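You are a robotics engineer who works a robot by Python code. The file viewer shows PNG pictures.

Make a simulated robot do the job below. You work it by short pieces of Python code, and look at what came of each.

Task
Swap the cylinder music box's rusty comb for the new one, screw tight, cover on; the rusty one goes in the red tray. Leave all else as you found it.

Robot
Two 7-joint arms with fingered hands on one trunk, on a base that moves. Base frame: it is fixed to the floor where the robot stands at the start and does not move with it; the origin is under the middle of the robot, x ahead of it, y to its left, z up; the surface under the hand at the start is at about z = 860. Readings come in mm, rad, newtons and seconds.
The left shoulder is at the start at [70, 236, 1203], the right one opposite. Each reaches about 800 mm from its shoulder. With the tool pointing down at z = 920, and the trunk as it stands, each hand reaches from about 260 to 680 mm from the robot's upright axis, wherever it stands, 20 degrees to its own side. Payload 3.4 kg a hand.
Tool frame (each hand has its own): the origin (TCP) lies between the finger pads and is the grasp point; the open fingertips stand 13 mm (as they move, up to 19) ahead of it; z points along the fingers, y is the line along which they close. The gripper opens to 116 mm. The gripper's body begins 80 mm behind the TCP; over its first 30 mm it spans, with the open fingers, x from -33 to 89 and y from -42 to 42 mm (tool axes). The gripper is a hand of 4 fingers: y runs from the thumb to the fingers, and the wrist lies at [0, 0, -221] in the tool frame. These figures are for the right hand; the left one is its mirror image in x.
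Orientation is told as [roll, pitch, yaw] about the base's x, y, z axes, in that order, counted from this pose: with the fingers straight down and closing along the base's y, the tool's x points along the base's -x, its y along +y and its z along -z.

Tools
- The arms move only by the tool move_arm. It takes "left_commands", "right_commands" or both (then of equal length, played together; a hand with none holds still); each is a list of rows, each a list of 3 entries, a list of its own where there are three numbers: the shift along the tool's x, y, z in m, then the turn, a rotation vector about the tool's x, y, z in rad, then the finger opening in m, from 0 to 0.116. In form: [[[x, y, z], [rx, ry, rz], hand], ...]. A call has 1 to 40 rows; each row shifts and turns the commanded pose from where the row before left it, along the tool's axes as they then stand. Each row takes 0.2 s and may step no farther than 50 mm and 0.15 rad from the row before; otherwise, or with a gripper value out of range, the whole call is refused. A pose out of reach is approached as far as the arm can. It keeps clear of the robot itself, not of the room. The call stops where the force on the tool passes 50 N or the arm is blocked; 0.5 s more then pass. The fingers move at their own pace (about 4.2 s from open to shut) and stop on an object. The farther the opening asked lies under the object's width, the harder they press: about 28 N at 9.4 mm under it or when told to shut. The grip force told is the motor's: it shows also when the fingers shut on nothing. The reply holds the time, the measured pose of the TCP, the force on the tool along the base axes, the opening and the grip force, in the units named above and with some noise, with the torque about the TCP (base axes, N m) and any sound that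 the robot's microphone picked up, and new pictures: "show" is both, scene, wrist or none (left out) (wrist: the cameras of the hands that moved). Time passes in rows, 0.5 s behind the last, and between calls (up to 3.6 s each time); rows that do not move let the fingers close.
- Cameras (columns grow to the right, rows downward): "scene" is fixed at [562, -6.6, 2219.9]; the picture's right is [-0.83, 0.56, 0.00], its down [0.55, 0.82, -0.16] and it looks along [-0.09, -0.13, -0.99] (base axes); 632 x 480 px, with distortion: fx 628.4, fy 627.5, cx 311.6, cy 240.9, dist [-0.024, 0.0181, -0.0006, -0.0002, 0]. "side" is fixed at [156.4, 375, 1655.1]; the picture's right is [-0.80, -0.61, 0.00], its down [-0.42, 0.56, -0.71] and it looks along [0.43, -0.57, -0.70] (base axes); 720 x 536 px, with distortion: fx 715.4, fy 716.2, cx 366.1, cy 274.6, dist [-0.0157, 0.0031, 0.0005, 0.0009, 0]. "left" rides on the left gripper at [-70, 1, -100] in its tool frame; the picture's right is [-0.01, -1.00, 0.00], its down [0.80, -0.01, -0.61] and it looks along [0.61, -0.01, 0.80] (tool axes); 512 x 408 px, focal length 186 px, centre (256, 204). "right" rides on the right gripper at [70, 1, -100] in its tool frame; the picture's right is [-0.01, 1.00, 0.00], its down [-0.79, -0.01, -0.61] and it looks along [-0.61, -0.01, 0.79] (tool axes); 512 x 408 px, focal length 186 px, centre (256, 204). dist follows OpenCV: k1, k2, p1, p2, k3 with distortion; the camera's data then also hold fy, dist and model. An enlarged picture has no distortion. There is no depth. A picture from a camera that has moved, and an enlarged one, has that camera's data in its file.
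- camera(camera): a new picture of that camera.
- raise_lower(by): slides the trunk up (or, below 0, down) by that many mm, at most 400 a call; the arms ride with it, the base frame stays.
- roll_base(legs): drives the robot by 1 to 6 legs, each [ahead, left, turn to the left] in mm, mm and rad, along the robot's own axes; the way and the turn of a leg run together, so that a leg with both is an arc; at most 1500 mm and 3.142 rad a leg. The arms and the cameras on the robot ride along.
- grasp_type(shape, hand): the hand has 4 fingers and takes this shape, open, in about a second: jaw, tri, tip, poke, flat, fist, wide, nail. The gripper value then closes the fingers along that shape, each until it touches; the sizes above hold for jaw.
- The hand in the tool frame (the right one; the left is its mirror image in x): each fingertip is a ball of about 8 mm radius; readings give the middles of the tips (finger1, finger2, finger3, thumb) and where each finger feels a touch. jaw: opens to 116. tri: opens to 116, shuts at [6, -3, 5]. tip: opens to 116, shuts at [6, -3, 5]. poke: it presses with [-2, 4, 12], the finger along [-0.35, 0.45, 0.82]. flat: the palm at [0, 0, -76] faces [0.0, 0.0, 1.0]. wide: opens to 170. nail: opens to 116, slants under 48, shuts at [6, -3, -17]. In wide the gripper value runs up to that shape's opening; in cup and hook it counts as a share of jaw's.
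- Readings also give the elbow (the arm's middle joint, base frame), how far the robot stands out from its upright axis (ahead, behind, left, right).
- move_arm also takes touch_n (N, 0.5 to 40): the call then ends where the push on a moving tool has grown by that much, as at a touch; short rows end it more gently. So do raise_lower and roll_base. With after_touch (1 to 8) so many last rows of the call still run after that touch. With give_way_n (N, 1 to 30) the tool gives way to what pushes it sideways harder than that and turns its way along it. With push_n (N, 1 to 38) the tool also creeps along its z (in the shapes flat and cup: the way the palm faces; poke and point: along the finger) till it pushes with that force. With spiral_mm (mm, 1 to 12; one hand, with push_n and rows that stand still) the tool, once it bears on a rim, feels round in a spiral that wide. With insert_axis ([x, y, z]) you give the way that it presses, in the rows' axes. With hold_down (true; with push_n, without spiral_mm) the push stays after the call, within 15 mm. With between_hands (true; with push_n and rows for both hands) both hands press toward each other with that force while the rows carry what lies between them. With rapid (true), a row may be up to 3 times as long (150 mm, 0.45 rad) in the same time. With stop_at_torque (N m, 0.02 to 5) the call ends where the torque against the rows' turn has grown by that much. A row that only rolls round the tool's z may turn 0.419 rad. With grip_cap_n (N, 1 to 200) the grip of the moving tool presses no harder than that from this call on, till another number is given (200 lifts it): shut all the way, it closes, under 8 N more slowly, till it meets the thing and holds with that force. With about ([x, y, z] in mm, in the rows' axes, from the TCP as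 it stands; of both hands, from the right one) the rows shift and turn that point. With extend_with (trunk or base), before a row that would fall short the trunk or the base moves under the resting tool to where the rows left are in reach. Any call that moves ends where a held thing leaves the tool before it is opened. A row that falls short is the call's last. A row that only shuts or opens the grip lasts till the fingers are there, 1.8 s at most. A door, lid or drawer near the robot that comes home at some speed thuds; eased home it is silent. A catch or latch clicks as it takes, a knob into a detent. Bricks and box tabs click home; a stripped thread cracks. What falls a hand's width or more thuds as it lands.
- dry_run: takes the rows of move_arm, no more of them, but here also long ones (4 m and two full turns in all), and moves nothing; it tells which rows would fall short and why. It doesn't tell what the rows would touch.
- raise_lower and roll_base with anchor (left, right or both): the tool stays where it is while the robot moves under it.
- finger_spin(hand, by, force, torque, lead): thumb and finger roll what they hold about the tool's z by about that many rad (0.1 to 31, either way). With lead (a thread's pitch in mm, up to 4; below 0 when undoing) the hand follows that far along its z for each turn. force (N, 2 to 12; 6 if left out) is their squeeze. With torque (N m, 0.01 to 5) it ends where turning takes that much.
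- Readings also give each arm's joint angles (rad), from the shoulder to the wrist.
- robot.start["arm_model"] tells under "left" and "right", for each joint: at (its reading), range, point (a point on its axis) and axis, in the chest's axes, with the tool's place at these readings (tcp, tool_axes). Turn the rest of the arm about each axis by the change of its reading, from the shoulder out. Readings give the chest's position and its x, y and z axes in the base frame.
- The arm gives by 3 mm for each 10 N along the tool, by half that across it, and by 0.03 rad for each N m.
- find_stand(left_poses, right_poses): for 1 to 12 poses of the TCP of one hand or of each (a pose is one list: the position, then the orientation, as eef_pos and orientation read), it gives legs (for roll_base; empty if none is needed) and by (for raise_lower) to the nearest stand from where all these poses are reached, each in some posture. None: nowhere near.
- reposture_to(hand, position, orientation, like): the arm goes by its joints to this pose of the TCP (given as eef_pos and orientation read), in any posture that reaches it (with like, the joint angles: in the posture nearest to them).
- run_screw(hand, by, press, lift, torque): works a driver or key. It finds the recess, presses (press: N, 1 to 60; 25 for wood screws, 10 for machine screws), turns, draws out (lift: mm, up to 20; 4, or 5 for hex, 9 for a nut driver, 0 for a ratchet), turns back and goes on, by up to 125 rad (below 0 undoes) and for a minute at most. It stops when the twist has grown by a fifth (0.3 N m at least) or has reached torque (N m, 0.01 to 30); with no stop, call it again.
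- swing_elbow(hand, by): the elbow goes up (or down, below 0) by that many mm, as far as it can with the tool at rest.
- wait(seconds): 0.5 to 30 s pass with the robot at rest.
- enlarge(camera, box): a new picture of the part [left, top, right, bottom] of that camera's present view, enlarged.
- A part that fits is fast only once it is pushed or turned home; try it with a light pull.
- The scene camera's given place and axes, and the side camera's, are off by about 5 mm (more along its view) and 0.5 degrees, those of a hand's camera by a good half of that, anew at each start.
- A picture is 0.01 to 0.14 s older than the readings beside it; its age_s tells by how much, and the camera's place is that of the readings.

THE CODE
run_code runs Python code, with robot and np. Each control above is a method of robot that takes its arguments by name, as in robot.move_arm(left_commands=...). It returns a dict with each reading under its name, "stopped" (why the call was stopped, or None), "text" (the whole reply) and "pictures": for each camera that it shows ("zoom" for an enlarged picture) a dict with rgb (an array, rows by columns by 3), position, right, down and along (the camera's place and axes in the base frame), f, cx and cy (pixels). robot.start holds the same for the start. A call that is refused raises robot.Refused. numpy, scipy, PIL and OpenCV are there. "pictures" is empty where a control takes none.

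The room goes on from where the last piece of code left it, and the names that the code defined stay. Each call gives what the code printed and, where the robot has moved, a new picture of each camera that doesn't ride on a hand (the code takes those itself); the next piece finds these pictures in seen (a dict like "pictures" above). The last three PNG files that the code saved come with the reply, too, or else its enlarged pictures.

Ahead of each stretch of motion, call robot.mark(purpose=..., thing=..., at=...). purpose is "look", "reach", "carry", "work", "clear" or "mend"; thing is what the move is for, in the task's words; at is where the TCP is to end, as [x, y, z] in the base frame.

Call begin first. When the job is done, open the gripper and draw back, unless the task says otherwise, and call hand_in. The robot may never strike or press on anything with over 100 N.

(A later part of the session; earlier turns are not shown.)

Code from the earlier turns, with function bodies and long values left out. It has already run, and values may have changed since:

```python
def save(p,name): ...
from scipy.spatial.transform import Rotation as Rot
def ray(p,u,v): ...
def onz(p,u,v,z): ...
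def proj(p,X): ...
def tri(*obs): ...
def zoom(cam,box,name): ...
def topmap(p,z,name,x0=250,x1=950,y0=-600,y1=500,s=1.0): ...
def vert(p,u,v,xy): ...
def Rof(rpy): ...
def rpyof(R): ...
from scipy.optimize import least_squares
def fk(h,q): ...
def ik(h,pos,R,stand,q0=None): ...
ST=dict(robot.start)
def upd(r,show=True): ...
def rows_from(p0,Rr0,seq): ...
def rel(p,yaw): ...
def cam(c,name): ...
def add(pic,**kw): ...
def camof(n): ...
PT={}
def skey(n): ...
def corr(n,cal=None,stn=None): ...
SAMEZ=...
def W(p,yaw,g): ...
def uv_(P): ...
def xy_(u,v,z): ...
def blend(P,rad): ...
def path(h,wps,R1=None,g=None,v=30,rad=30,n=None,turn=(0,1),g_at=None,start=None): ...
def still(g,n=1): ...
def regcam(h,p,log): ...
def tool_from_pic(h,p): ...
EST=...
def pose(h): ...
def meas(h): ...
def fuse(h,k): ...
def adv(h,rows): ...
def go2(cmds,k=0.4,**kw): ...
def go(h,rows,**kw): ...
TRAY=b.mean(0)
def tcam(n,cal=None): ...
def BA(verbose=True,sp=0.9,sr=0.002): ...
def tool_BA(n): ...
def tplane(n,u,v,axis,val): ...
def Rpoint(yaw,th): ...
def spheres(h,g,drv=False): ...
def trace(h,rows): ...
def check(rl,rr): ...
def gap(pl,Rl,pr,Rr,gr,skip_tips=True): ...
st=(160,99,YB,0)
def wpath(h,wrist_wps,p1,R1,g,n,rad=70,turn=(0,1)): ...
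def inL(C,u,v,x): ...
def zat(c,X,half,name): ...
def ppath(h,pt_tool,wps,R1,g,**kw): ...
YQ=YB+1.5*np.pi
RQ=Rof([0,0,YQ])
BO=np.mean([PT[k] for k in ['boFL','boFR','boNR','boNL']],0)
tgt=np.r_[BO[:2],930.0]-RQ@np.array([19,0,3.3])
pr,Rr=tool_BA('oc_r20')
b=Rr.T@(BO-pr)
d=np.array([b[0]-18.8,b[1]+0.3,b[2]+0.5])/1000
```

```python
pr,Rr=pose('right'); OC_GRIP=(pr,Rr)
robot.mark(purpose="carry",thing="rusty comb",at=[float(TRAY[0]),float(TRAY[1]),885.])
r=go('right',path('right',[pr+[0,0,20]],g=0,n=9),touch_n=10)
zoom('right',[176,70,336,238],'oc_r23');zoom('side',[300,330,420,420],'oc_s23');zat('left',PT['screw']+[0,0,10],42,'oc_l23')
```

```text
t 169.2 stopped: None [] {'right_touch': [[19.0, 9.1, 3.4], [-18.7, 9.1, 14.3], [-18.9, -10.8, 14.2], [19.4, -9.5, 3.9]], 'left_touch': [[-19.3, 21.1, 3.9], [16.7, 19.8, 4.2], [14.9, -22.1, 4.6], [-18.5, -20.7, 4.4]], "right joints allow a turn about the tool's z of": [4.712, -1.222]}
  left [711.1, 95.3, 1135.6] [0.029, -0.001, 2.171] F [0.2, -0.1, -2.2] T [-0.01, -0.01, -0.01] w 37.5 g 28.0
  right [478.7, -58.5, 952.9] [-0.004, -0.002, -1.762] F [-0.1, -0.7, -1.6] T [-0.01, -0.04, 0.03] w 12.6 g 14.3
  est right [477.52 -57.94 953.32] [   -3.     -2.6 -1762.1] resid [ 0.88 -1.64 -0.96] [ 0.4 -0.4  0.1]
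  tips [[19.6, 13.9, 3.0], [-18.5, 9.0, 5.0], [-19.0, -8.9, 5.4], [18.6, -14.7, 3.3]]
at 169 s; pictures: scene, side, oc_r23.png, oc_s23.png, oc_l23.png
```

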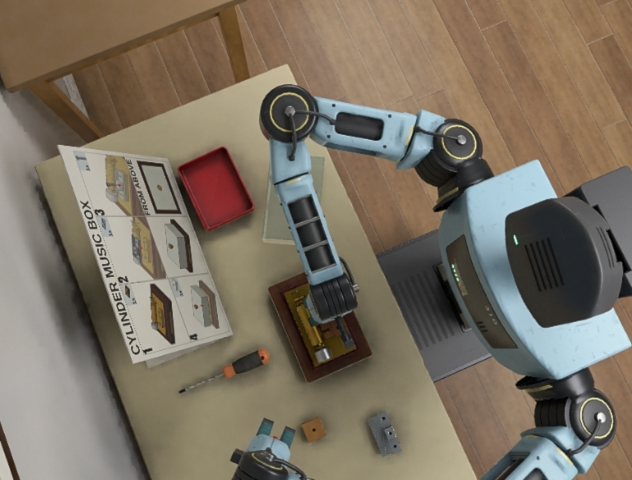

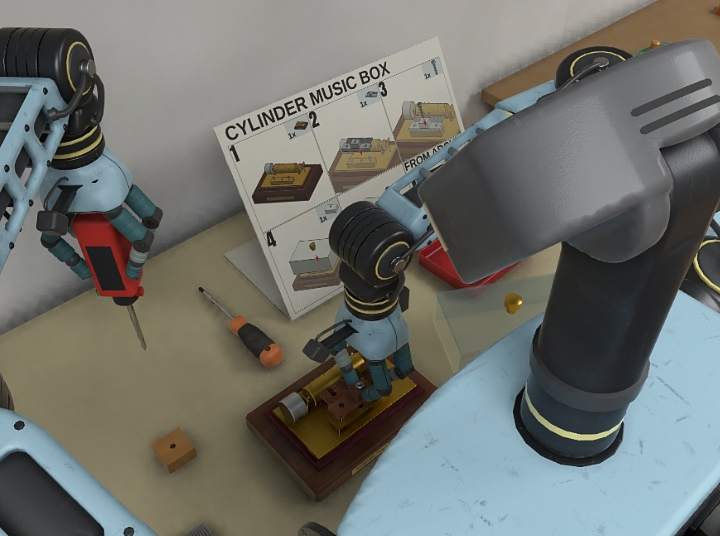

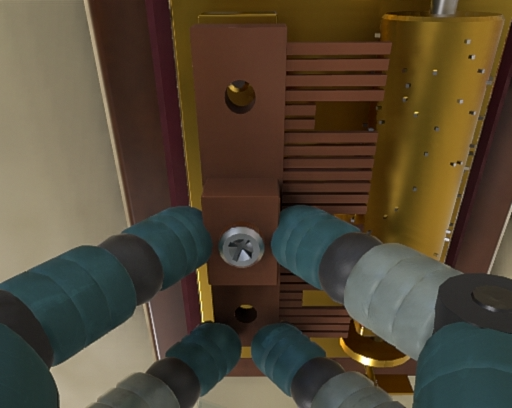

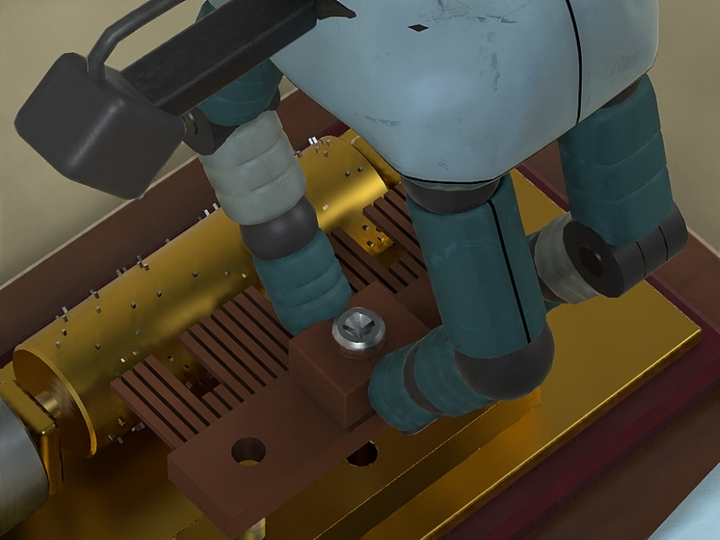

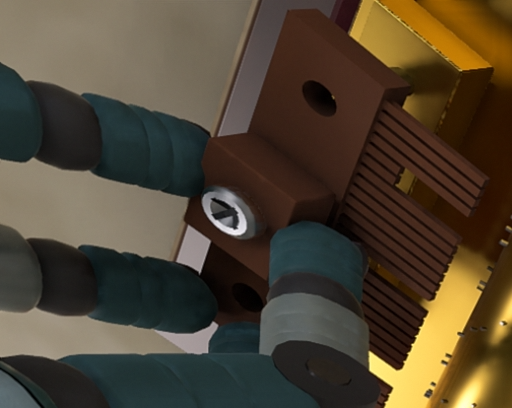

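```python
YT=YQ-0.3; RT=Rof([0,0,YT])
TRP=xy_(588,-298,884)-RT@np.array([19,0,0])
pr,Rr=pose('right')
rr=path('right',[np.r_[pr[:2],1005],np.r_[TRP[:2],1000],TRP+[0,0,16]],RT,g=0,v=22,rad=35,turn=(0.15,0.8))
check(None,rr); print(robot.dry_run(right_commands=rr)['text'])
print(ik('right',TRP,RT,st,np.array(ST['right_joint angles'])))
```

```text
L [ 681.  230. 1135.] R [480.  35. 957.] gap 155.0 wristR 310.0 lowR 943.0
L [ 681.  230. 1135.] R [480.  35. 967.] gap 156.0 wristR 309.0 lowR 953.0
L [ 681.  230. 1135.] R [481.  32. 985.] gap 159.0 wristR 308.0 lowR 970.0
L [ 681.  230. 1135.] R [485.  18. 999.] gap 159.0 wristR 306.0 lowR 985.0
L [ 681.  230. 1135.] R [ 491.   -2. 1004.] gap 166.0 wristR 304.0 lowR 990.0
L [ 681.  230. 1135.] R [ 496.  -22. 1004.] gap 176.0 wristR 304.0 lowR 990.0
L [ 681.  230. 1135.] R [ 502.  -42. 1004.] gap 184.0 wristR 304.0 lowR 990.0
L [ 681.  230. 1135.] R [ 508.  -63. 1004.] gap 194.0 wristR 306.0 lowR 990.0
L [ 681.  230. 1135.] R [ 514.  -83. 1003.] gap 205.0 wristR 310.0 lowR 989.0
L [ 681.  230. 1135.] R [ 520. -103. 1003.] gap 217.0 wristR 315.0 lowR 989.0
L [ 681.  230. 1135.] R [ 526. -123. 1003.] gap 231.0 wristR 321.0 lowR 989.0
L [ 681.  230. 1135.] R [ 532. -144. 1002.] gap 245.0 wristR 328.0 lowR 988.0
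L [ 681.  230. 1135.] R [ 538. -164. 1002.] gap 261.0 wristR 337.0 lowR 988.0
L [ 681.  230. 1135.] R [ 544. -184. 1002.] gap 277.0 wristR 346.0 lowR 988.0
L [ 681.  230. 1135.] R [ 550. -204. 1002.] gap 294.0 wristR 357.0 lowR 988.0
L [ 681.  230. 1135.] R [ 556. -225. 1001.] gap 312.0 wristR 369.0 lowR 987.0
L [ 681.  230. 1135.] R [ 562. -245. 1001.] gap 330.0 wristR 381.0 lowR 987.0
L [ 681.  230. 1135.] R [ 568. -265. 1001.] gap 349.0 wristR 394.0 lowR 987.0
L [ 681.  230. 1135.] R [ 573. -285.  999.] gap 368.0 wristR 408.0 lowR 985.0
L [ 681.  230. 1135.] R [ 579. -304.  991.] gap 387.0 wristR 421.0 lowR 977.0
L [ 681.  230. 1135.] R [ 582. -315.  974.] gap 400.0 wristR 429.0 lowR 960.0
L [ 681.  230. 1135.] R [ 582. -316.  953.] gap 407.0 wristR 430.0 lowR 939.0
L [ 681.  230. 1135.] R [ 582. -316.  932.] gap 413.0 wristR 432.0 lowR 918.0
L [ 681.  230. 1135.] R [ 582. -316.  914.] gap 418.0 wristR 435.0 lowR 900.0
L [ 681.  230. 1135.] R [ 582. -316.  904.] gap 422.0 wristR 436.0 lowR 890.0
L [ 681.  230. 1135.] R [ 582. -316.  900.] gap 423.0 wristR 437.0 lowR 886.0
every row is in reach
right fingertips at the last pose, as now bent (base frame): [[533.0, -413.0, 898.0], [511.0, -444.0, 896.0], [495.0, -435.0, 896.0], [508.0, -399.0, 897.0]]
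(array([ 1.17,  1.35, -1.4 ,  1.62, -1.67,  1.36, -2.57]), np.float64(0.002654610457371918), np.float64(0.43219191117474365))
at 169 s; pictures: scene, side
```

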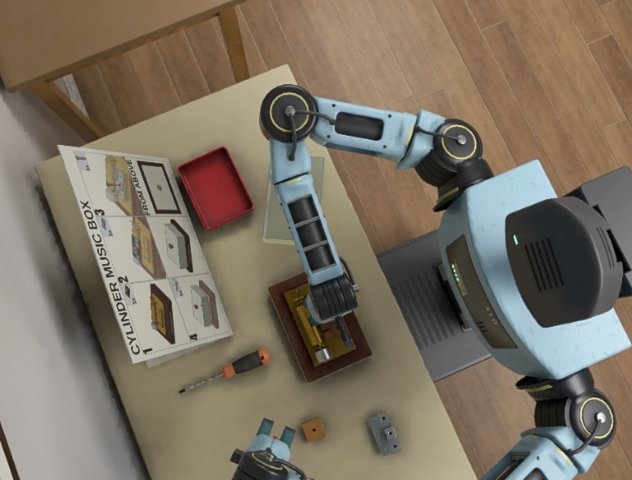

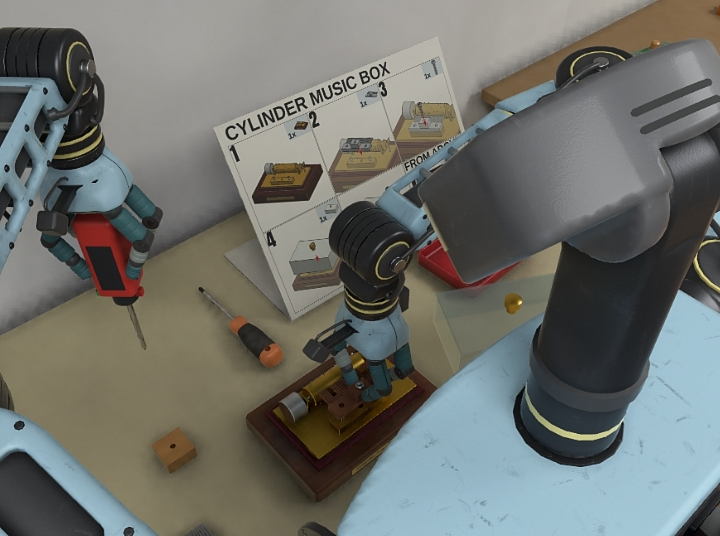

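```python
robot.mark(purpose="carry",thing="rusty comb",at=list(map(float,TRP)))
r=go('right',rr)
if not r['stopped']:
    r=go('right',[[[0,0,0.003],[0,0,0],0.0]]*3+[[[0,0,0.0012],[0,0,0],0.0]]*10,touch_n=2.5)
zoom('right',[136,40,376,238],'oc_r24');zoom('side',[300,340,420,430],'ped_s24');zoom('scene',[298,285,374,345],'ped_t24')
```

```text
t 175.5 stopped: None [] {'right_touch': [[18.7, 8.9, 3.2], [-18.7, 10.4, 13.5], [-18.4, -9.8, 13.7], [18.9, -8.7, 3.4]], 'left_touch': [[-18.8, 20.5, 4.2], [16.8, 20.5, 3.9], [14.7, -21.8, 3.4], [-19.0, -21.3, 4.1]], "right joints allow a turn about the tool's z of": [5.411, -0.349]}
  left [711.9, 93.0, 1135.7] [0.029, -0.001, 2.171] F [-0.9, -0.4, -3.1] T [0.0, 0.01, 0.0] w 37.5 g 27.9
  right [513.2, -423.3, 900.9] [-0.002, 0.001, -2.062] F [-0.5, 0.5, -0.4] T [-0.01, 0.01, 0.01] w 12.8 g 13.4
  est right [ 511.37 -422.92  900.47] [   -0.5     0.4 -2064. ] resid [ 2.15 -1.05  1.17] [1.4 0.6 2. ]
  tips [[19.6, 13.9, 3.0], [-18.5, 9.0, 5.0], [-19.0, -8.9, 5.4], [18.6, -14.7, 3.3]]
t 178.2 stopped: stopped in row 11 (right hand): the force on the tool changed by as much as was asked; the commanded pose now lies on the row's line, as far along as the tool got [] {'right_touch': [[18.9, 9.2, 3.5], [-18.6, 9.8, 13.7], [-19.0, -9.7, 14.8], [18.6, -9.0, 3.1]], 'stopped in row 11 (right hand)': "the force on the tool changed by as much as was asked; the commanded pose now lies on the row's line, as far along as the tool got", 'left_touch': [[-19.4, 20.8, 3.7], [16.6, 19.1, 4.1], [14.7, -22.4, 4.5], [-20.1, -21.3, 4.6]], "right joints allow a turn about the tool's z of": [5.411, -0.349]}
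  left [711.9, 93.0, 1135.6] [0.029, -0.001, 2.171] F [-0.1, 0.1, -2.5] T [-0.03, 0.0, 0.02] w 37.5 g 28.3
  right [512.8, -422.1, 885.4] [-0.003, -0.001, -2.062] F [0.0, 0.1, 0.3] T [0.0, 0.05, 0.0] w 12.8 g 13.9
  est right [ 512.2  -422.16  885.  ] [   -1.7    -0.4 -2063.4] resid [0.84 0.74 5.53] [-0.2  1.5  0.6]
  tips [[19.0, 13.8, 4.1], [-18.5, 9.0, 5.0], [-19.0, -8.9, 5.4], [19.1, -14.8, 2.9]]
at 178 s; pictures: scene, side, oc_r24.png, ped_s24.png, ped_t24.png
```

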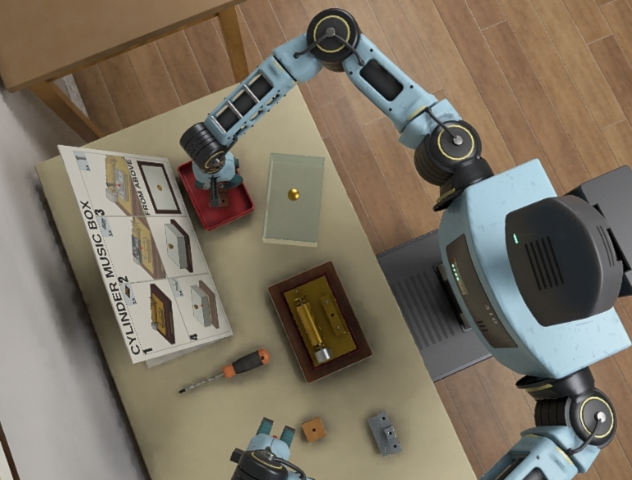

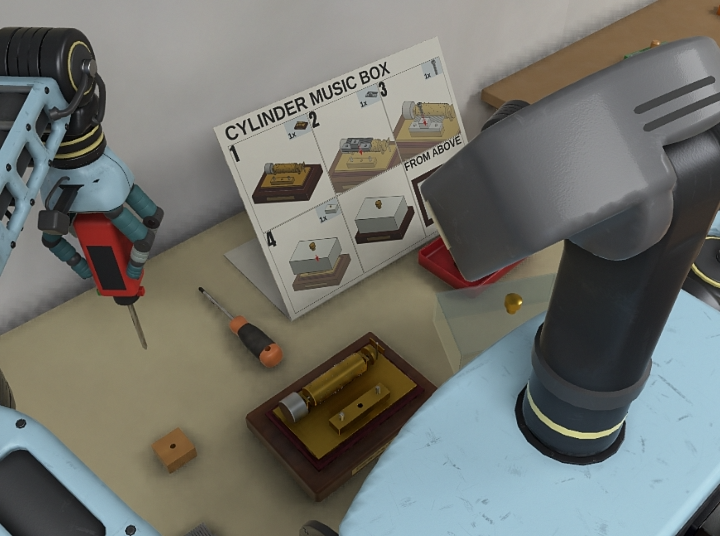

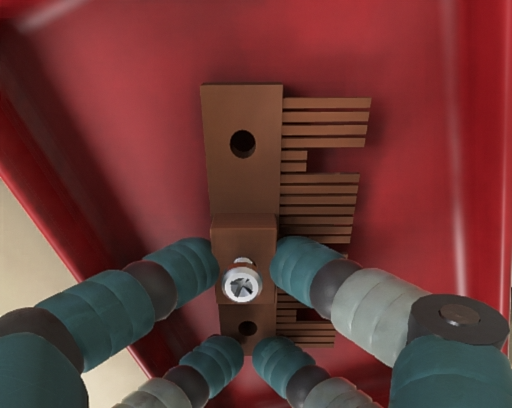

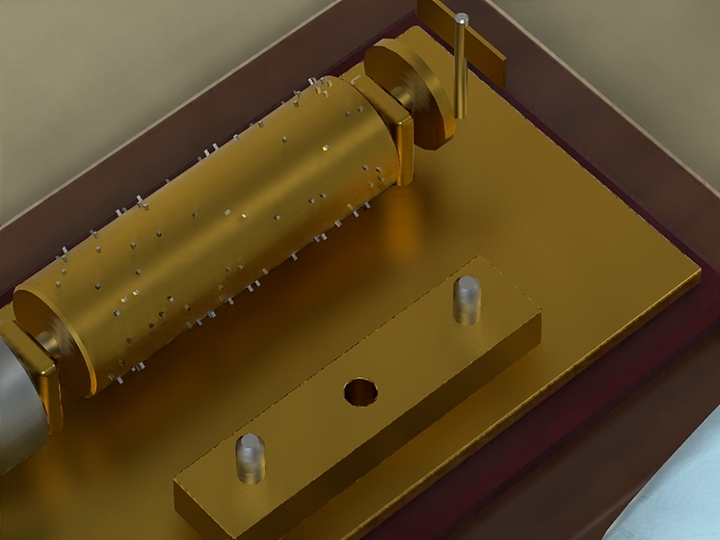

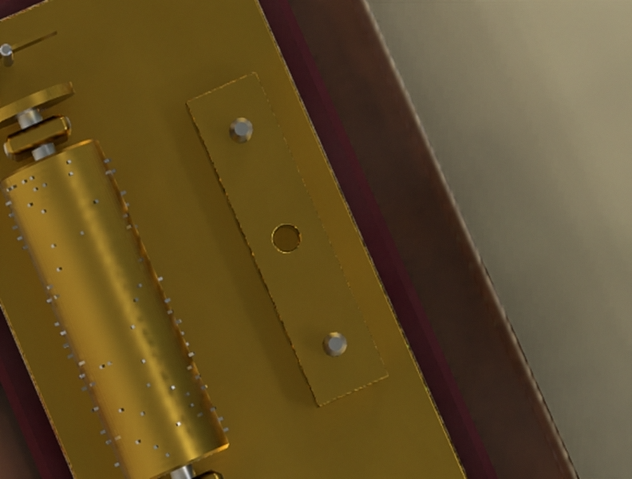

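```python
pr,Rr=pose('right')
robot.mark(purpose="clear",thing="rusty comb",at=list(map(float,pr+[0,0,45])))
r=go('right',still(27,3))
zoom('right',[176,90,336,218],'oc_r25')
r=go('right',path('right',[pr+[0,0,45]],g=27,n=5))
zoom('right',[196,90,316,186],'oc_r26');zoom('scene',[240,135,350,260],'cov_t26')
```

```text
t 179.8 stopped: None [] {'left_mean force': [0.04, 0.07, -3.31], 'right_mean force': [0.13, -0.09, 0.24], 'right_touch': [None, [-18.1, 24.5, 14.6], None, None], "right joints allow a turn about the tool's z of": [5.411, -0.349], 'left_touch': [[-18.1, 20.8, 3.8], [17.1, 19.9, 4.1], [14.6, -22.4, 4.5], [-19.2, -21.3, 3.8]]}
  left [711.9, 93.1, 1135.7] [0.029, -0.001, 2.171] F [-0.1, 1.1, -2.6] T [0.01, 0.01, -0.02] w 37.5 g 27.9
  right [512.3, -422.1, 885.4] [-0.002, 0.001, -2.062] F [0.1, -0.4, 0.4] T [0.0, -0.04, 0.02] w 27.6 g 0.1
  est right [ 512.13 -422.51  885.05] [   -1.2     0.3 -2063.3] resid [-0.19 -0.88  0.15] [ 1.  -1.9  0.2]
  tips [[19.1, 21.4, 4.8], [-20.1, 21.8, 5.3], [-18.5, -20.9, 4.3], [19.2, -21.9, 4.8]]
t 181.3 stopped: None [] {'left_touch': [[-19.1, 20.1, 4.3], [16.8, 19.8, 4.3], [15.6, -22.3, 3.5], [-18.3, -21.2, 4.1]], "right joints allow a turn about the tool's z of": [5.411, -0.349]}
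  left [712.0, 93.0, 1135.7] [0.029, -0.001, 2.171] F [-0.4, -0.9, -3.6] T [-0.05, -0.01, -0.02] w 37.5 g 27.8
  right [512.8, -421.4, 930.1] [-0.002, 0.001, -2.062] F [0.1, -0.4, 0.2] T [-0.01, -0.03, -0.02] w 27.6 g 0.0
  est right [ 511.97 -422.15  929.77] [   -0.8     0.7 -2063.3] resid [-0.57  0.02 -0.56] [ 0.5 -1.4 -0.1]
  tips [[19.1, 21.4, 4.8], [-20.1, 21.8, 5.3], [-19.2, -23.0, 3.0], [19.2, -21.9, 4.8]]
at 181 s; pictures: scene, side, oc_r25.png, oc_r26.png, cov_t26.png
```

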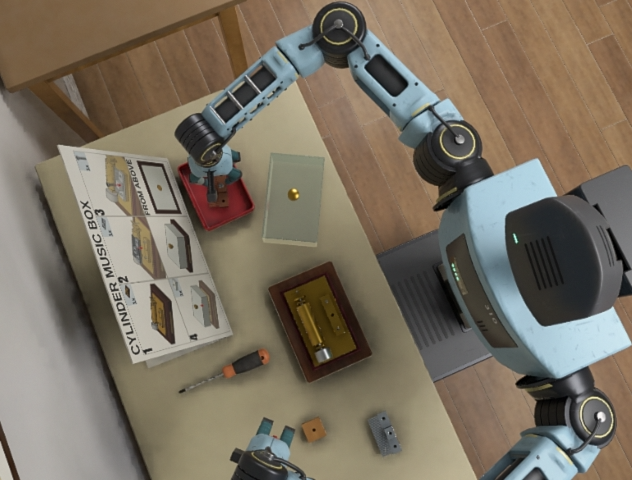

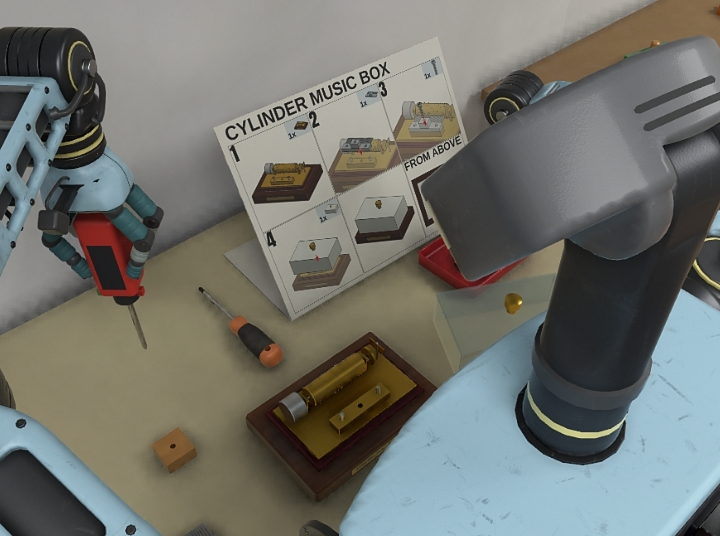

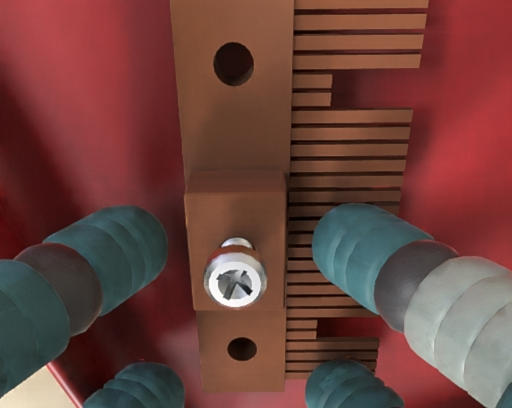

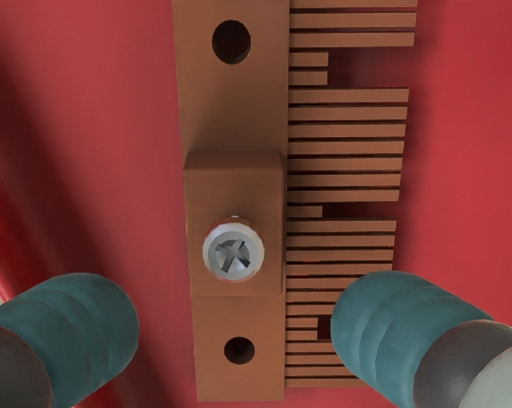

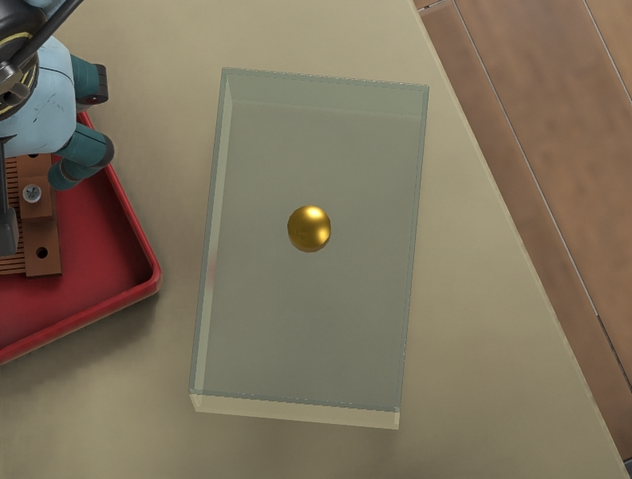

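```python
add('oc_r25',tHead=(235,286),tHL=(233.5,64),tHR=(242,349),tboNL=(185,192),tboFL=(287,191),tboFR=(284,310),tboNR=(194,310),tNR=(202,391))
add('oc_r26',tHead=(232.5,257),tHL=(231.5,41.5),tHR=(239.5,350.5),tboNL=(184,168),tboFL=(283,168),tboFR=(280,295),tboNR=(191,295),tNR=(197,401))
add('cov_t26',tHead=(31.5,193),tHL=(42,253))
SAMEZ+= [['tHL','tHR','tNR'],['tboNL','tboFL','tboFR','tboNR']]
add('ped_s24',pedH=(361,392));add('ped_t24',pedH=(286.5,239),pinR=(240,129),pinL=(334.5,343))
BA(['tHead','tHL','tHR','tboNL','pedH','nC','nL','nR'])
YN=np.arctan2(*(PT['nL']-PT['nR'])[[1,0]])+np.pi; RN=Rof([0,0,YN]); print(YN,YQ)
hov=PT['nC']+[0,0,22]-RN@np.array([19,0,0])
pr,Rr=pose('right')
rr=path('right',[pr+[-3,10,60],xy_(510,0,995),np.r_[hov[:2],990],hov],RN,g=27,v=32,rad=[35,80,35],turn=(0.1,0.8))
check(None,rr); print(robot.dry_run(right_commands=rr)['text'],ST['left_elbow'])
```

```text
rms px 0.67 [('tip_s14', 'boNL', array([3.2, 0.4]))] tips [ 0.4 -0.2  0.7  0.2  0.1 -0.  -0.1 -0.2 -0.2 -0.6 -0.5  0.1  0.   0.3
  0.1 -0.5]
side [-1.29 -1.15 -5.11] [ 2.19  1.83 -0.89] +- [2.26 2.62 1.51]
scene [-0.86 -0.92 -0.85] [13.96  6.83  7.  ] +- [3.82 3.5  1.9 ]
left [-1.48  0.63  4.12] [ 2.47 -3.98 -0.71] +- [0.48 0.46 0.64]
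right [2.47 0.02 1.31] [ 0.81 -0.41 -0.36] +- [0.31 0.38 0.61]
tHead [ 519.99 -405.73  898.67] [0.8  1.24 2.84]
tHL [ 533.51 -380.49  874.13] [0.66 0.79 3.4 ]
tHR [ 505.67 -432.55  874.14] [1.11 1.89 3.4 ]
tboNL [ 517.92 -391.82  886.57] [0.89 0.99 3.21]
pedH [480.19 -38.74 913.3 ] [0.42 0.44 0.92]
nC [518.39 226.17 889.95] [0.47 0.54 0.78]
nL [524.65 255.56 877.96] [0.5  0.58 0.77]
nR [511.93 196.79 877.93] [0.44 0.5  0.76]
4.49929741674156 4.51838898038469
L [ 681.  230. 1135.] R [ 583. -315.  935.] gap 410.0 wristR 432.0 lowR 921.0
L [ 681.  230. 1135.] R [ 582. -312.  951.] gap 404.0 wristR 429.0 lowR 937.0
L [ 681.  230. 1135.] R [ 579. -303.  975.] gap 389.0 wristR 420.0 lowR 961.0
L [ 681.  230. 1135.] R [ 572. -276.  989.] gap 360.0 wristR 402.0 lowR 975.0
L [ 681.  230. 1135.] R [ 565. -245.  991.] gap 331.0 wristR 384.0 lowR 977.0
L [ 681.  230. 1135.] R [ 558. -214.  991.] gap 303.0 wristR 367.0 lowR 977.0
L [ 681.  230. 1135.] R [ 551. -183.  992.] gap 276.0 wristR 353.0 lowR 978.0
L [ 681.  230. 1135.] R [ 544. -152.  992.] gap 249.0 wristR 340.0 lowR 978.0
L [ 681.  230. 1135.] R [ 537. -121.  993.] gap 224.0 wristR 331.0 lowR 979.0
L [ 681.  230. 1135.] R [530. -90. 993.] gap 201.0 wristR 324.0 lowR 979.0
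L [ 681.  230. 1135.] R [523. -59. 994.] gap 180.0 wristR 321.0 lowR 980.0
L [ 681.  230. 1135.] R [517. -28. 994.] gap 163.0 wristR 321.0 lowR 980.0
L [ 681.  230. 1135.] R [511.   4. 994.] gap 147.0 wristR 324.0 lowR 980.0
L [ 681.  230. 1135.] R [506.  35. 994.] gap 132.0 wristR 331.0 lowR 980.0
L [ 681.  230. 1135.] R [500.  66. 994.] gap 121.0 wristR 341.0 lowR 980.0
L [ 681.  230. 1135.] R [495.  98. 993.] gap 106.0 wristR 354.0 lowR 979.0
L [ 681.  230. 1135.] R [491. 129. 993.] gap 93.0 wristR 370.0 lowR 979.0
L [ 681.  230. 1135.] R [486. 160. 992.] gap 85.0 wristR 387.0 lowR 978.0
L [ 681.  230. 1135.] R [481. 192. 992.] gap 84.0 wristR 406.0 lowR 978.0
L [ 681.  230. 1135.] R [477. 223. 991.] gap 89.0 wristR 427.0 lowR 977.0
L [ 681.  230. 1135.] R [472. 255. 991.] gap 85.0 wristR 449.0 lowR 977.0
L [ 681.  230. 1135.] R [467. 285. 984.] gap 88.0 wristR 471.0 lowR 970.0
L [ 681.  230. 1135.] R [465. 303. 960.] gap 98.0 wristR 485.0 lowR 946.0
L [ 681.  230. 1135.] R [465. 303. 933.] gap 108.0 wristR 487.0 lowR 919.0
L [ 681.  230. 1135.] R [465. 303. 917.] gap 116.0 wristR 489.0 lowR 903.0
L [ 681.  230. 1135.] R [465. 303. 912.] gap 118.0 wristR 490.0 lowR 898.0
every row is in reach
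right fingertips at the last pose, as now bent (base frame): [[541.0, 221.0, 906.0], [532.0, 184.0, 906.0], [489.0, 193.0, 907.0], [498.0, 230.0, 905.0]] [533.4, 337.1, 1284.4]
at 181 s; pictures: scene, side
```

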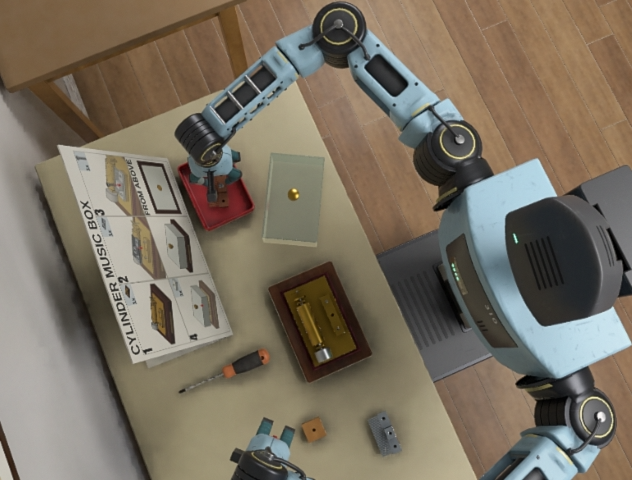

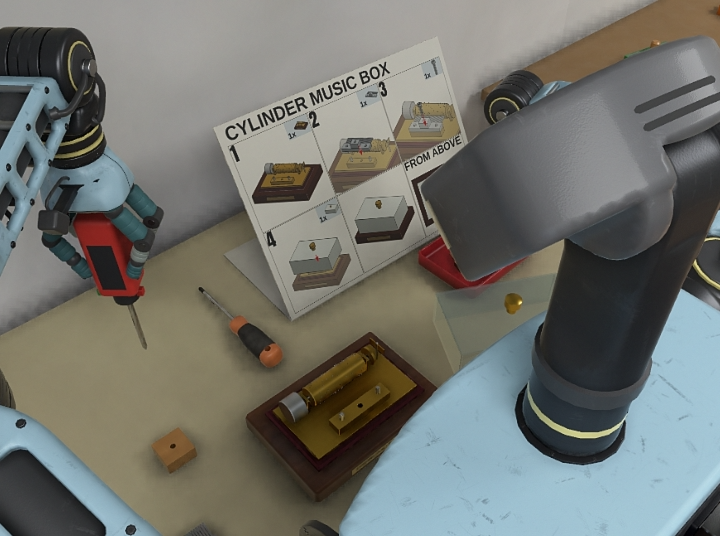

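```python
rr=path('right',[pr+[-3,10,60],xy_(490,140,992),np.r_[hov[:2],958],hov],RN,g=27,v=32,rad=[35,60,25],turn=(0.1,0.8))
print(robot.dry_run(right_commands=rr)['text'])
robot.mark(purpose="reach",thing="new comb",at=list(map(float,hov-[0,0,21])))
r=go('right',rr,k=0.7); print(r['right_joint angles'])
zoom('right',[166,80,346,224],'nc_r27');zoom('scene',[350,395,420,465],'nc_t27')
```

```text
every row is in reach
right fingertips at the last pose, as now bent (base frame): [[540.0, 221.0, 906.0], [532.0, 184.0, 906.0], [489.0, 193.0, 906.0], [497.0, 230.0, 905.0]]
t 187.6 stopped: None [] {'left_touch': [[-18.7, 21.1, 4.5], [17.3, 20.6, 4.7], [14.6, -22.2, 3.8], [-19.2, -21.1, 4.4]], "right joints allow a turn about the tool's z of": [4.363, -1.396]}
  left [711.0, 95.2, 1136.0] [0.031, 0.002, 2.171] F [0.9, -1.0, -3.6] T [0.02, 0.0, 0.01] w 37.5 g 28.4
  right [514.2, 207.0, 910.1] [0.001, -0.001, -1.787] F [-0.6, 0.5, 0.0] T [-0.04, 0.02, 0.02] w 27.6 g 0.0
  est right [514.14 207.16 910.83] [    1.     -0.9 -1785.9] resid [-0.33 -0.62 -1.6 ] [-1.5 -1.1 -2.9]
  tips [[19.1, 21.4, 4.8], [-20.1, 21.8, 5.3], [-19.2, -23.0, 3.0], [19.2, -21.9, 4.8]]
[1.599, -0.323, -1.815, 1.344, -1.492, 1.332, -1.464]
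at 188 s; pictures: scene, side, nc_r27.png, nc_t27.png
```

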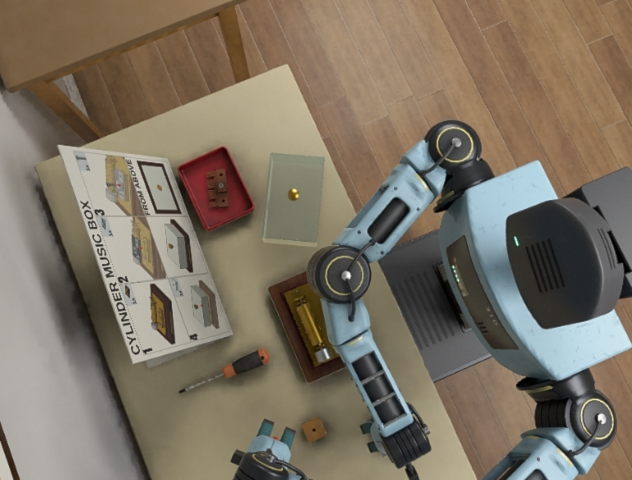

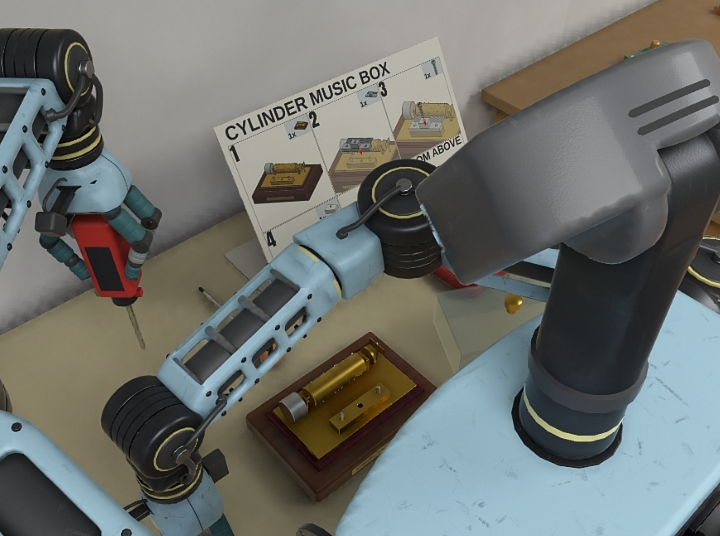

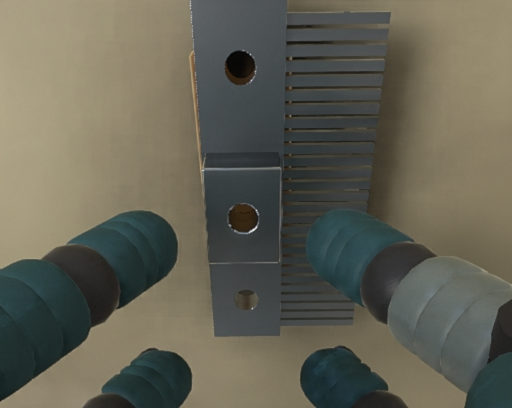

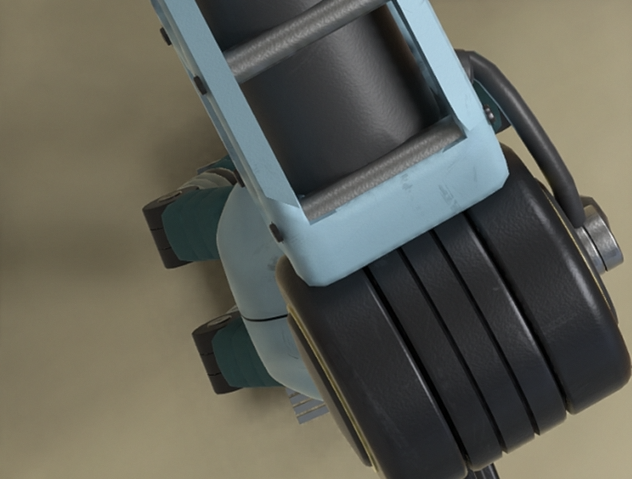

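```python
add('nc_r27',nC=(243.5,219),nL=(241,68),nR=(247,300),nNR=(215,336),nTL=(391,13),nTR=(352,325))
BA(['nC','nL','nR'])
pr,Rr=tool_BA('nc_r27'); print(pr,rpyof(Rr))
for k in ['nC','nL','nR','nNR','nNL','nTL','nTR']: print(k,Rr.T@(PT[k]-pr),RN.T@(PT[k]-PT['nC']))
EST['right']=(pr,Rr)
zoom('scene',[188,165,248,211],'tray_t27')
YN=np.arctan2(*(PT['nL']-PT['nR'])[[1,0]])+np.pi; RN=Rof([0,0,YN])
tgt=PT['nC']-RN@np.array([19,-0.3,1.0])
r=go('right',path('right',[tgt],RN,g=27,n=6),touch_n=2.5)
zoom('right',[176,90,336,218],'nc_r28')
```

```text
rms px 0.67 [('tip_s14', 'boNL', array([3.2, 0.4]))] tips [ 0.4 -0.3  0.6  0.1  0.1 -0.1 -0.2 -0.3 -0.2 -0.5 -0.5  0.2 -0.   0.3
  0.1 -0.4]
side [-1.3  -1.16 -4.68] [ 2.27  1.87 -0.89] +- [2.25 2.62 1.48]
scene [-0.66 -0.75 -0.24] [14.09  6.62  6.86] +- [3.81 3.49 1.85]
left [-1.47  0.63  4.11] [ 2.12 -3.69 -0.86] +- [0.48 0.46 0.63]
right [ 2.48 -0.03  1.21] [ 0.69 -0.23 -0.63] +- [0.31 0.37 0.6 ]
nC [518.35 225.85 890.27] [0.43 0.48 0.73]
nL [524.61 255.27 878.25] [0.46 0.52 0.73]
nR [511.92 196.49 878.24] [0.41 0.46 0.71]
[514.37 207.95 910.3 ] [ 0.   -0.   -1.79]
nC [18.36  0.03 20.01] [0. 0. 0.]
nL [48.45 -0.15 32.  ] [30.08 -0.1  12.03]
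nR [-11.68  -0.01  32.07] [-30.05  -0.07  12.03]
nNR [-24.67  -9.89  32.06] [-43.02  -9.98  12.03]
nNL [ 61.32 -10.13  31.97] [ 42.97 -10.06  12.02]
nTL [58.46 31.81 33.47] [40.03 31.88 13.44]
nTR [-21.24  32.41  32.41] [-39.67  32.32  12.3 ]
t 189.2 stopped: None [] {'left_touch': [[-18.6, 20.8, 3.6], [17.1, 20.7, 4.0], [15.5, -22.0, 4.0], [-19.2, -20.6, 4.2]], "right joints allow a turn about the tool's z of": [4.363, -1.396]}
  left [711.0, 95.2, 1136.0] [0.031, 0.002, 2.171] F [0.3, 0.3, -2.7] T [0.03, -0.03, 0.01] w 37.5 g 27.6
  right [515.6, 207.0, 890.7] [0.001, -0.003, -1.787] F [0.9, -0.4, -0.3] T [-0.03, 0.01, 0.0] w 27.6 g 0.0
  est right [514.83 207.   891.2 ] [    0.9    -1.1 -1785.2] resid [ 0.49 -0.53 -0.19] [-3.1 -1.5 -4.6]
  tips [[19.1, 21.4, 4.8], [-20.1, 21.8, 5.3], [-19.2, -23.0, 3.0], [19.2, -21.9, 4.8]]
at 189 s; pictures: scene, side, tray_t27.png, nc_r28.png
```

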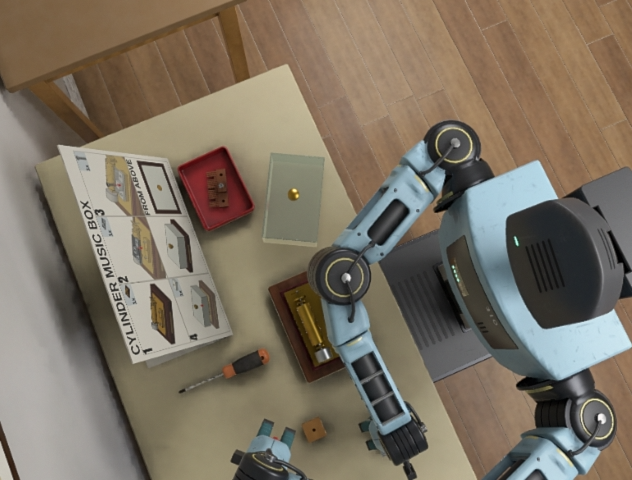

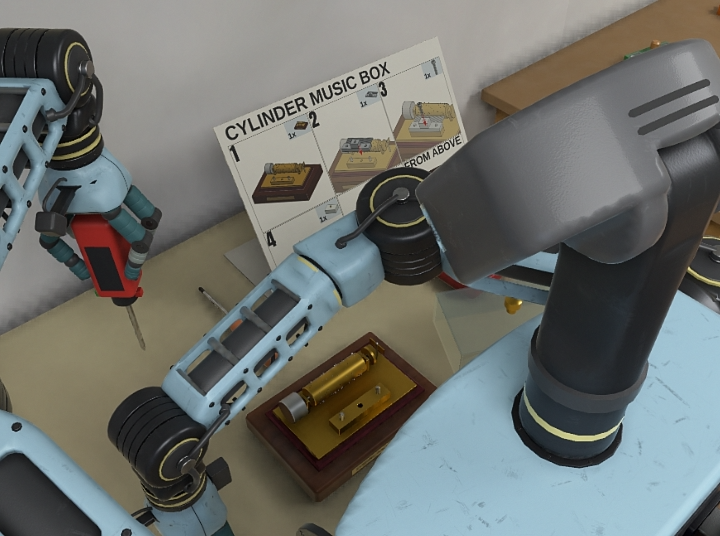

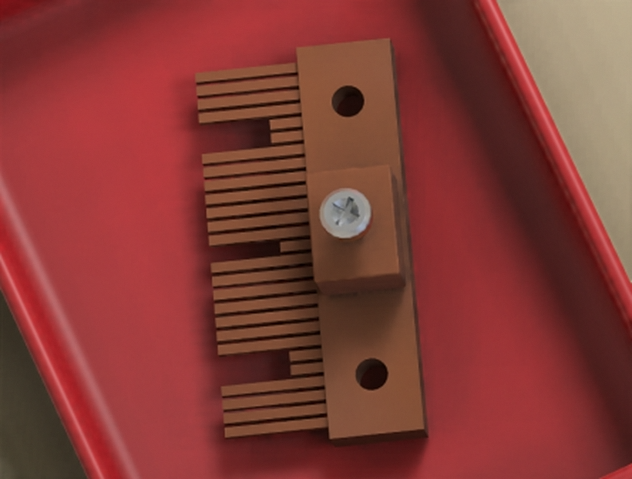

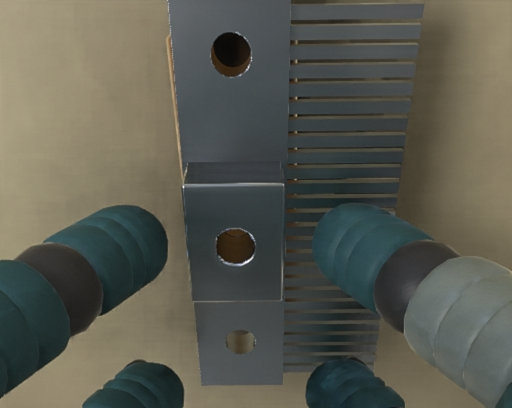

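```python
CM_={'C':(0,0,0),'L':(30,0,12),'R':(-30,0,12),'NR':(-43,-10,12),'FR':(-43,10,12),'NL':(43,-10,12),'FL':(43,10,12),'bNL':(11.9,-8.85,0),'bFL':(11.9,8.85,0),'bFR':(-11.9,8.85,0),'bNR':(-11.9,-8.85,0),'TL':(40,32,13.5)}
def fitcomb(obs,prior=0.05,extra=None):
    def f(x):
        Rm=Rot.from_rotvec(x[3:]).as_matrix()
        return np.concatenate([proj(tcam(n),x[:3]+Rm@np.array(CM_[k]))-uv for n,k,uv in obs]+[x[3:5]/prior])
    s=least_squares(f,np.r_[19,0,1,0,0,0.]); sd=np.sqrt(np.diag(np.linalg.inv(s.jac.T@s.jac)))*0.7
    print('comb in tool',s.x[:3],'rot',s.x[3:]*1000,'sd',sd[:3],sd[3:]*1000,'rms',np.sqrt((s.fun**2).mean()).round(2)); return s.x[:3],Rot.from_rotvec(s.x[3:]).as_matrix()
def O(n,**kw): return [(n,k,uv) for k,uv in kw.items()]
c28=fitcomb(O('nc_r28',C=(236,247.5),L=(231.5,55),R=(241,342),NR=(202,384),FR=(283,384),bNL=(184,184),bFL=(284,184),bFR=(281,300),bNR=(192,301)),0.004)
fitcomb(O('oc_r25',L=(233.5,64),R=(242,349),bNL=(185,192),bFL=(287,191),bFR=(284,310),bNR=(194,310),NR=(202,391)),0.004)
```

```text
comb in tool [19.7  -0.81  2.05] rot [-0.24 -0.46 -2.07] sd [0.12 0.05 0.26] [2.59 2.31 1.93] rms 0.64
comb in tool [18.82 -0.45  0.38] rot [ 0.92 -1.7   0.13] sd [0.13 0.05 0.27] [2.63 2.41 2.17] rms 0.6
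at 189 s; pictures: none, as the robot has not moved
```

```python
d=np.array([0.6,-0.4,1.1])/1000
r=go('right',[[list(map(float,d)),[0,0,0],0.0]]+still(0,8),grip_cap_n=14)
zoom('right',[176,90,336,218],'nc_r29')
```

```text
t 191.0 stopped: None [] {'left_mean force': [-0.1, 0.03, -3.22], 'right_mean force': [0.17, -0.15, 2.15], 'right_touch': [[19.0, 9.1, 4.4], [-14.8, 10.1, 13.4], [-20.9, -10.1, 14.6], [17.0, -9.4, 3.9]], "right joints allow a turn about the tool's z of": [4.363, -1.396], 'left_touch': [[-19.0, 21.5, 4.1], [16.8, 19.8, 4.6], [14.8, -22.0, 4.5], [-18.9, -21.2, 4.3]]}
  left [710.8, 95.2, 1136.0] [0.031, 0.002, 2.171] F [0.4, -0.4, -2.4] T [-0.01, 0.0, -0.02] w 37.5 g 27.8
  right [514.6, 207.2, 891.7] [0.001, -0.003, -1.787] F [-0.6, 0.6, 2.2] T [-0.03, 0.0, -0.03] w 10.5 g 14.5
  est right [514.52 207.29 890.53] [    1.2    -2.  -1786.3] resid [-0.1  -0.95  1.09] [-2.4 -0.3 -2.7]
  tips [[19.7, 14.8, 4.2], [-19.0, 8.7, 5.1], [-19.3, -10.2, 4.4], [18.7, -14.1, 3.7]]
at 191 s; pictures: scene, side, nc_r29.png
```

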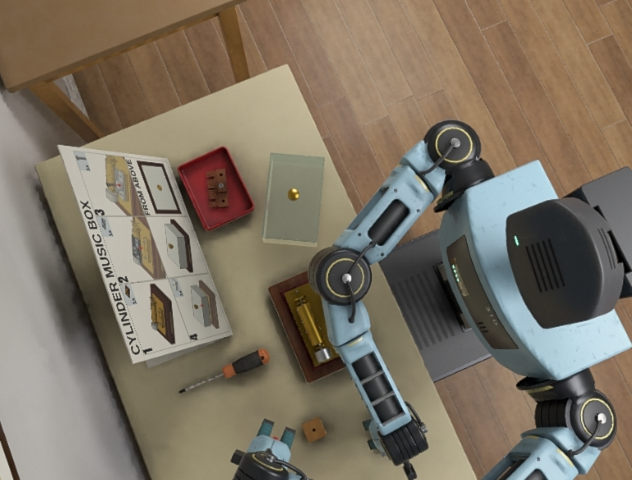

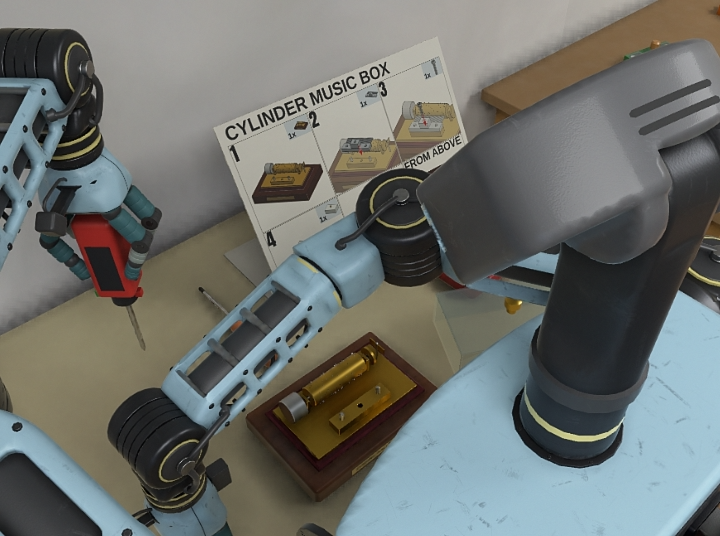

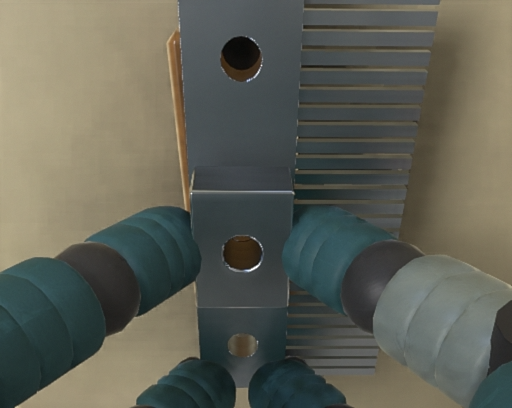

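```python
pr,Rr=pose('right')
robot.mark(purpose="carry",thing="new comb",at=list(map(float,OC_GRIP[0])))
r=go('right',path('right',[pr+[0,0,24]],g=0,n=6))
zoom('right',[176,90,336,218],'nc_r30')
```

```text
t 192.6 stopped: None [] {'right_touch': [[18.9, 9.5, 4.3], [-15.3, 10.4, 14.5], [-20.8, -10.3, 13.2], [18.0, -8.9, 3.8]], 'left_touch': [[-18.6, 21.3, 3.5], [17.3, 20.3, 4.6], [14.5, -21.9, 4.3], [-18.9, -21.4, 4.0]], "right joints allow a turn about the tool's z of": [4.538, -1.396]}
  left [711.0, 95.4, 1136.1] [0.031, 0.002, 2.171] F [0.1, -0.2, -3.9] T [0.01, 0.02, 0.01] w 37.5 g 27.8
  right [514.7, 208.6, 915.2] [0.001, -0.003, -1.787] F [-0.4, 0.5, -2.6] T [-0.02, 0.02, -0.02] w 10.4 g 14.0
  est right [514.58 207.6  914.39] [    1.4    -2.6 -1786.7] resid [ 0.13  0.78 -0.35] [-1.4 -0.1 -0.9]
  tips [[19.7, 14.8, 4.2], [-19.0, 8.7, 5.1], [-19.3, -10.2, 4.4], [18.7, -14.1, 3.7]]
at 193 s; pictures: scene, side, nc_r30.png
```

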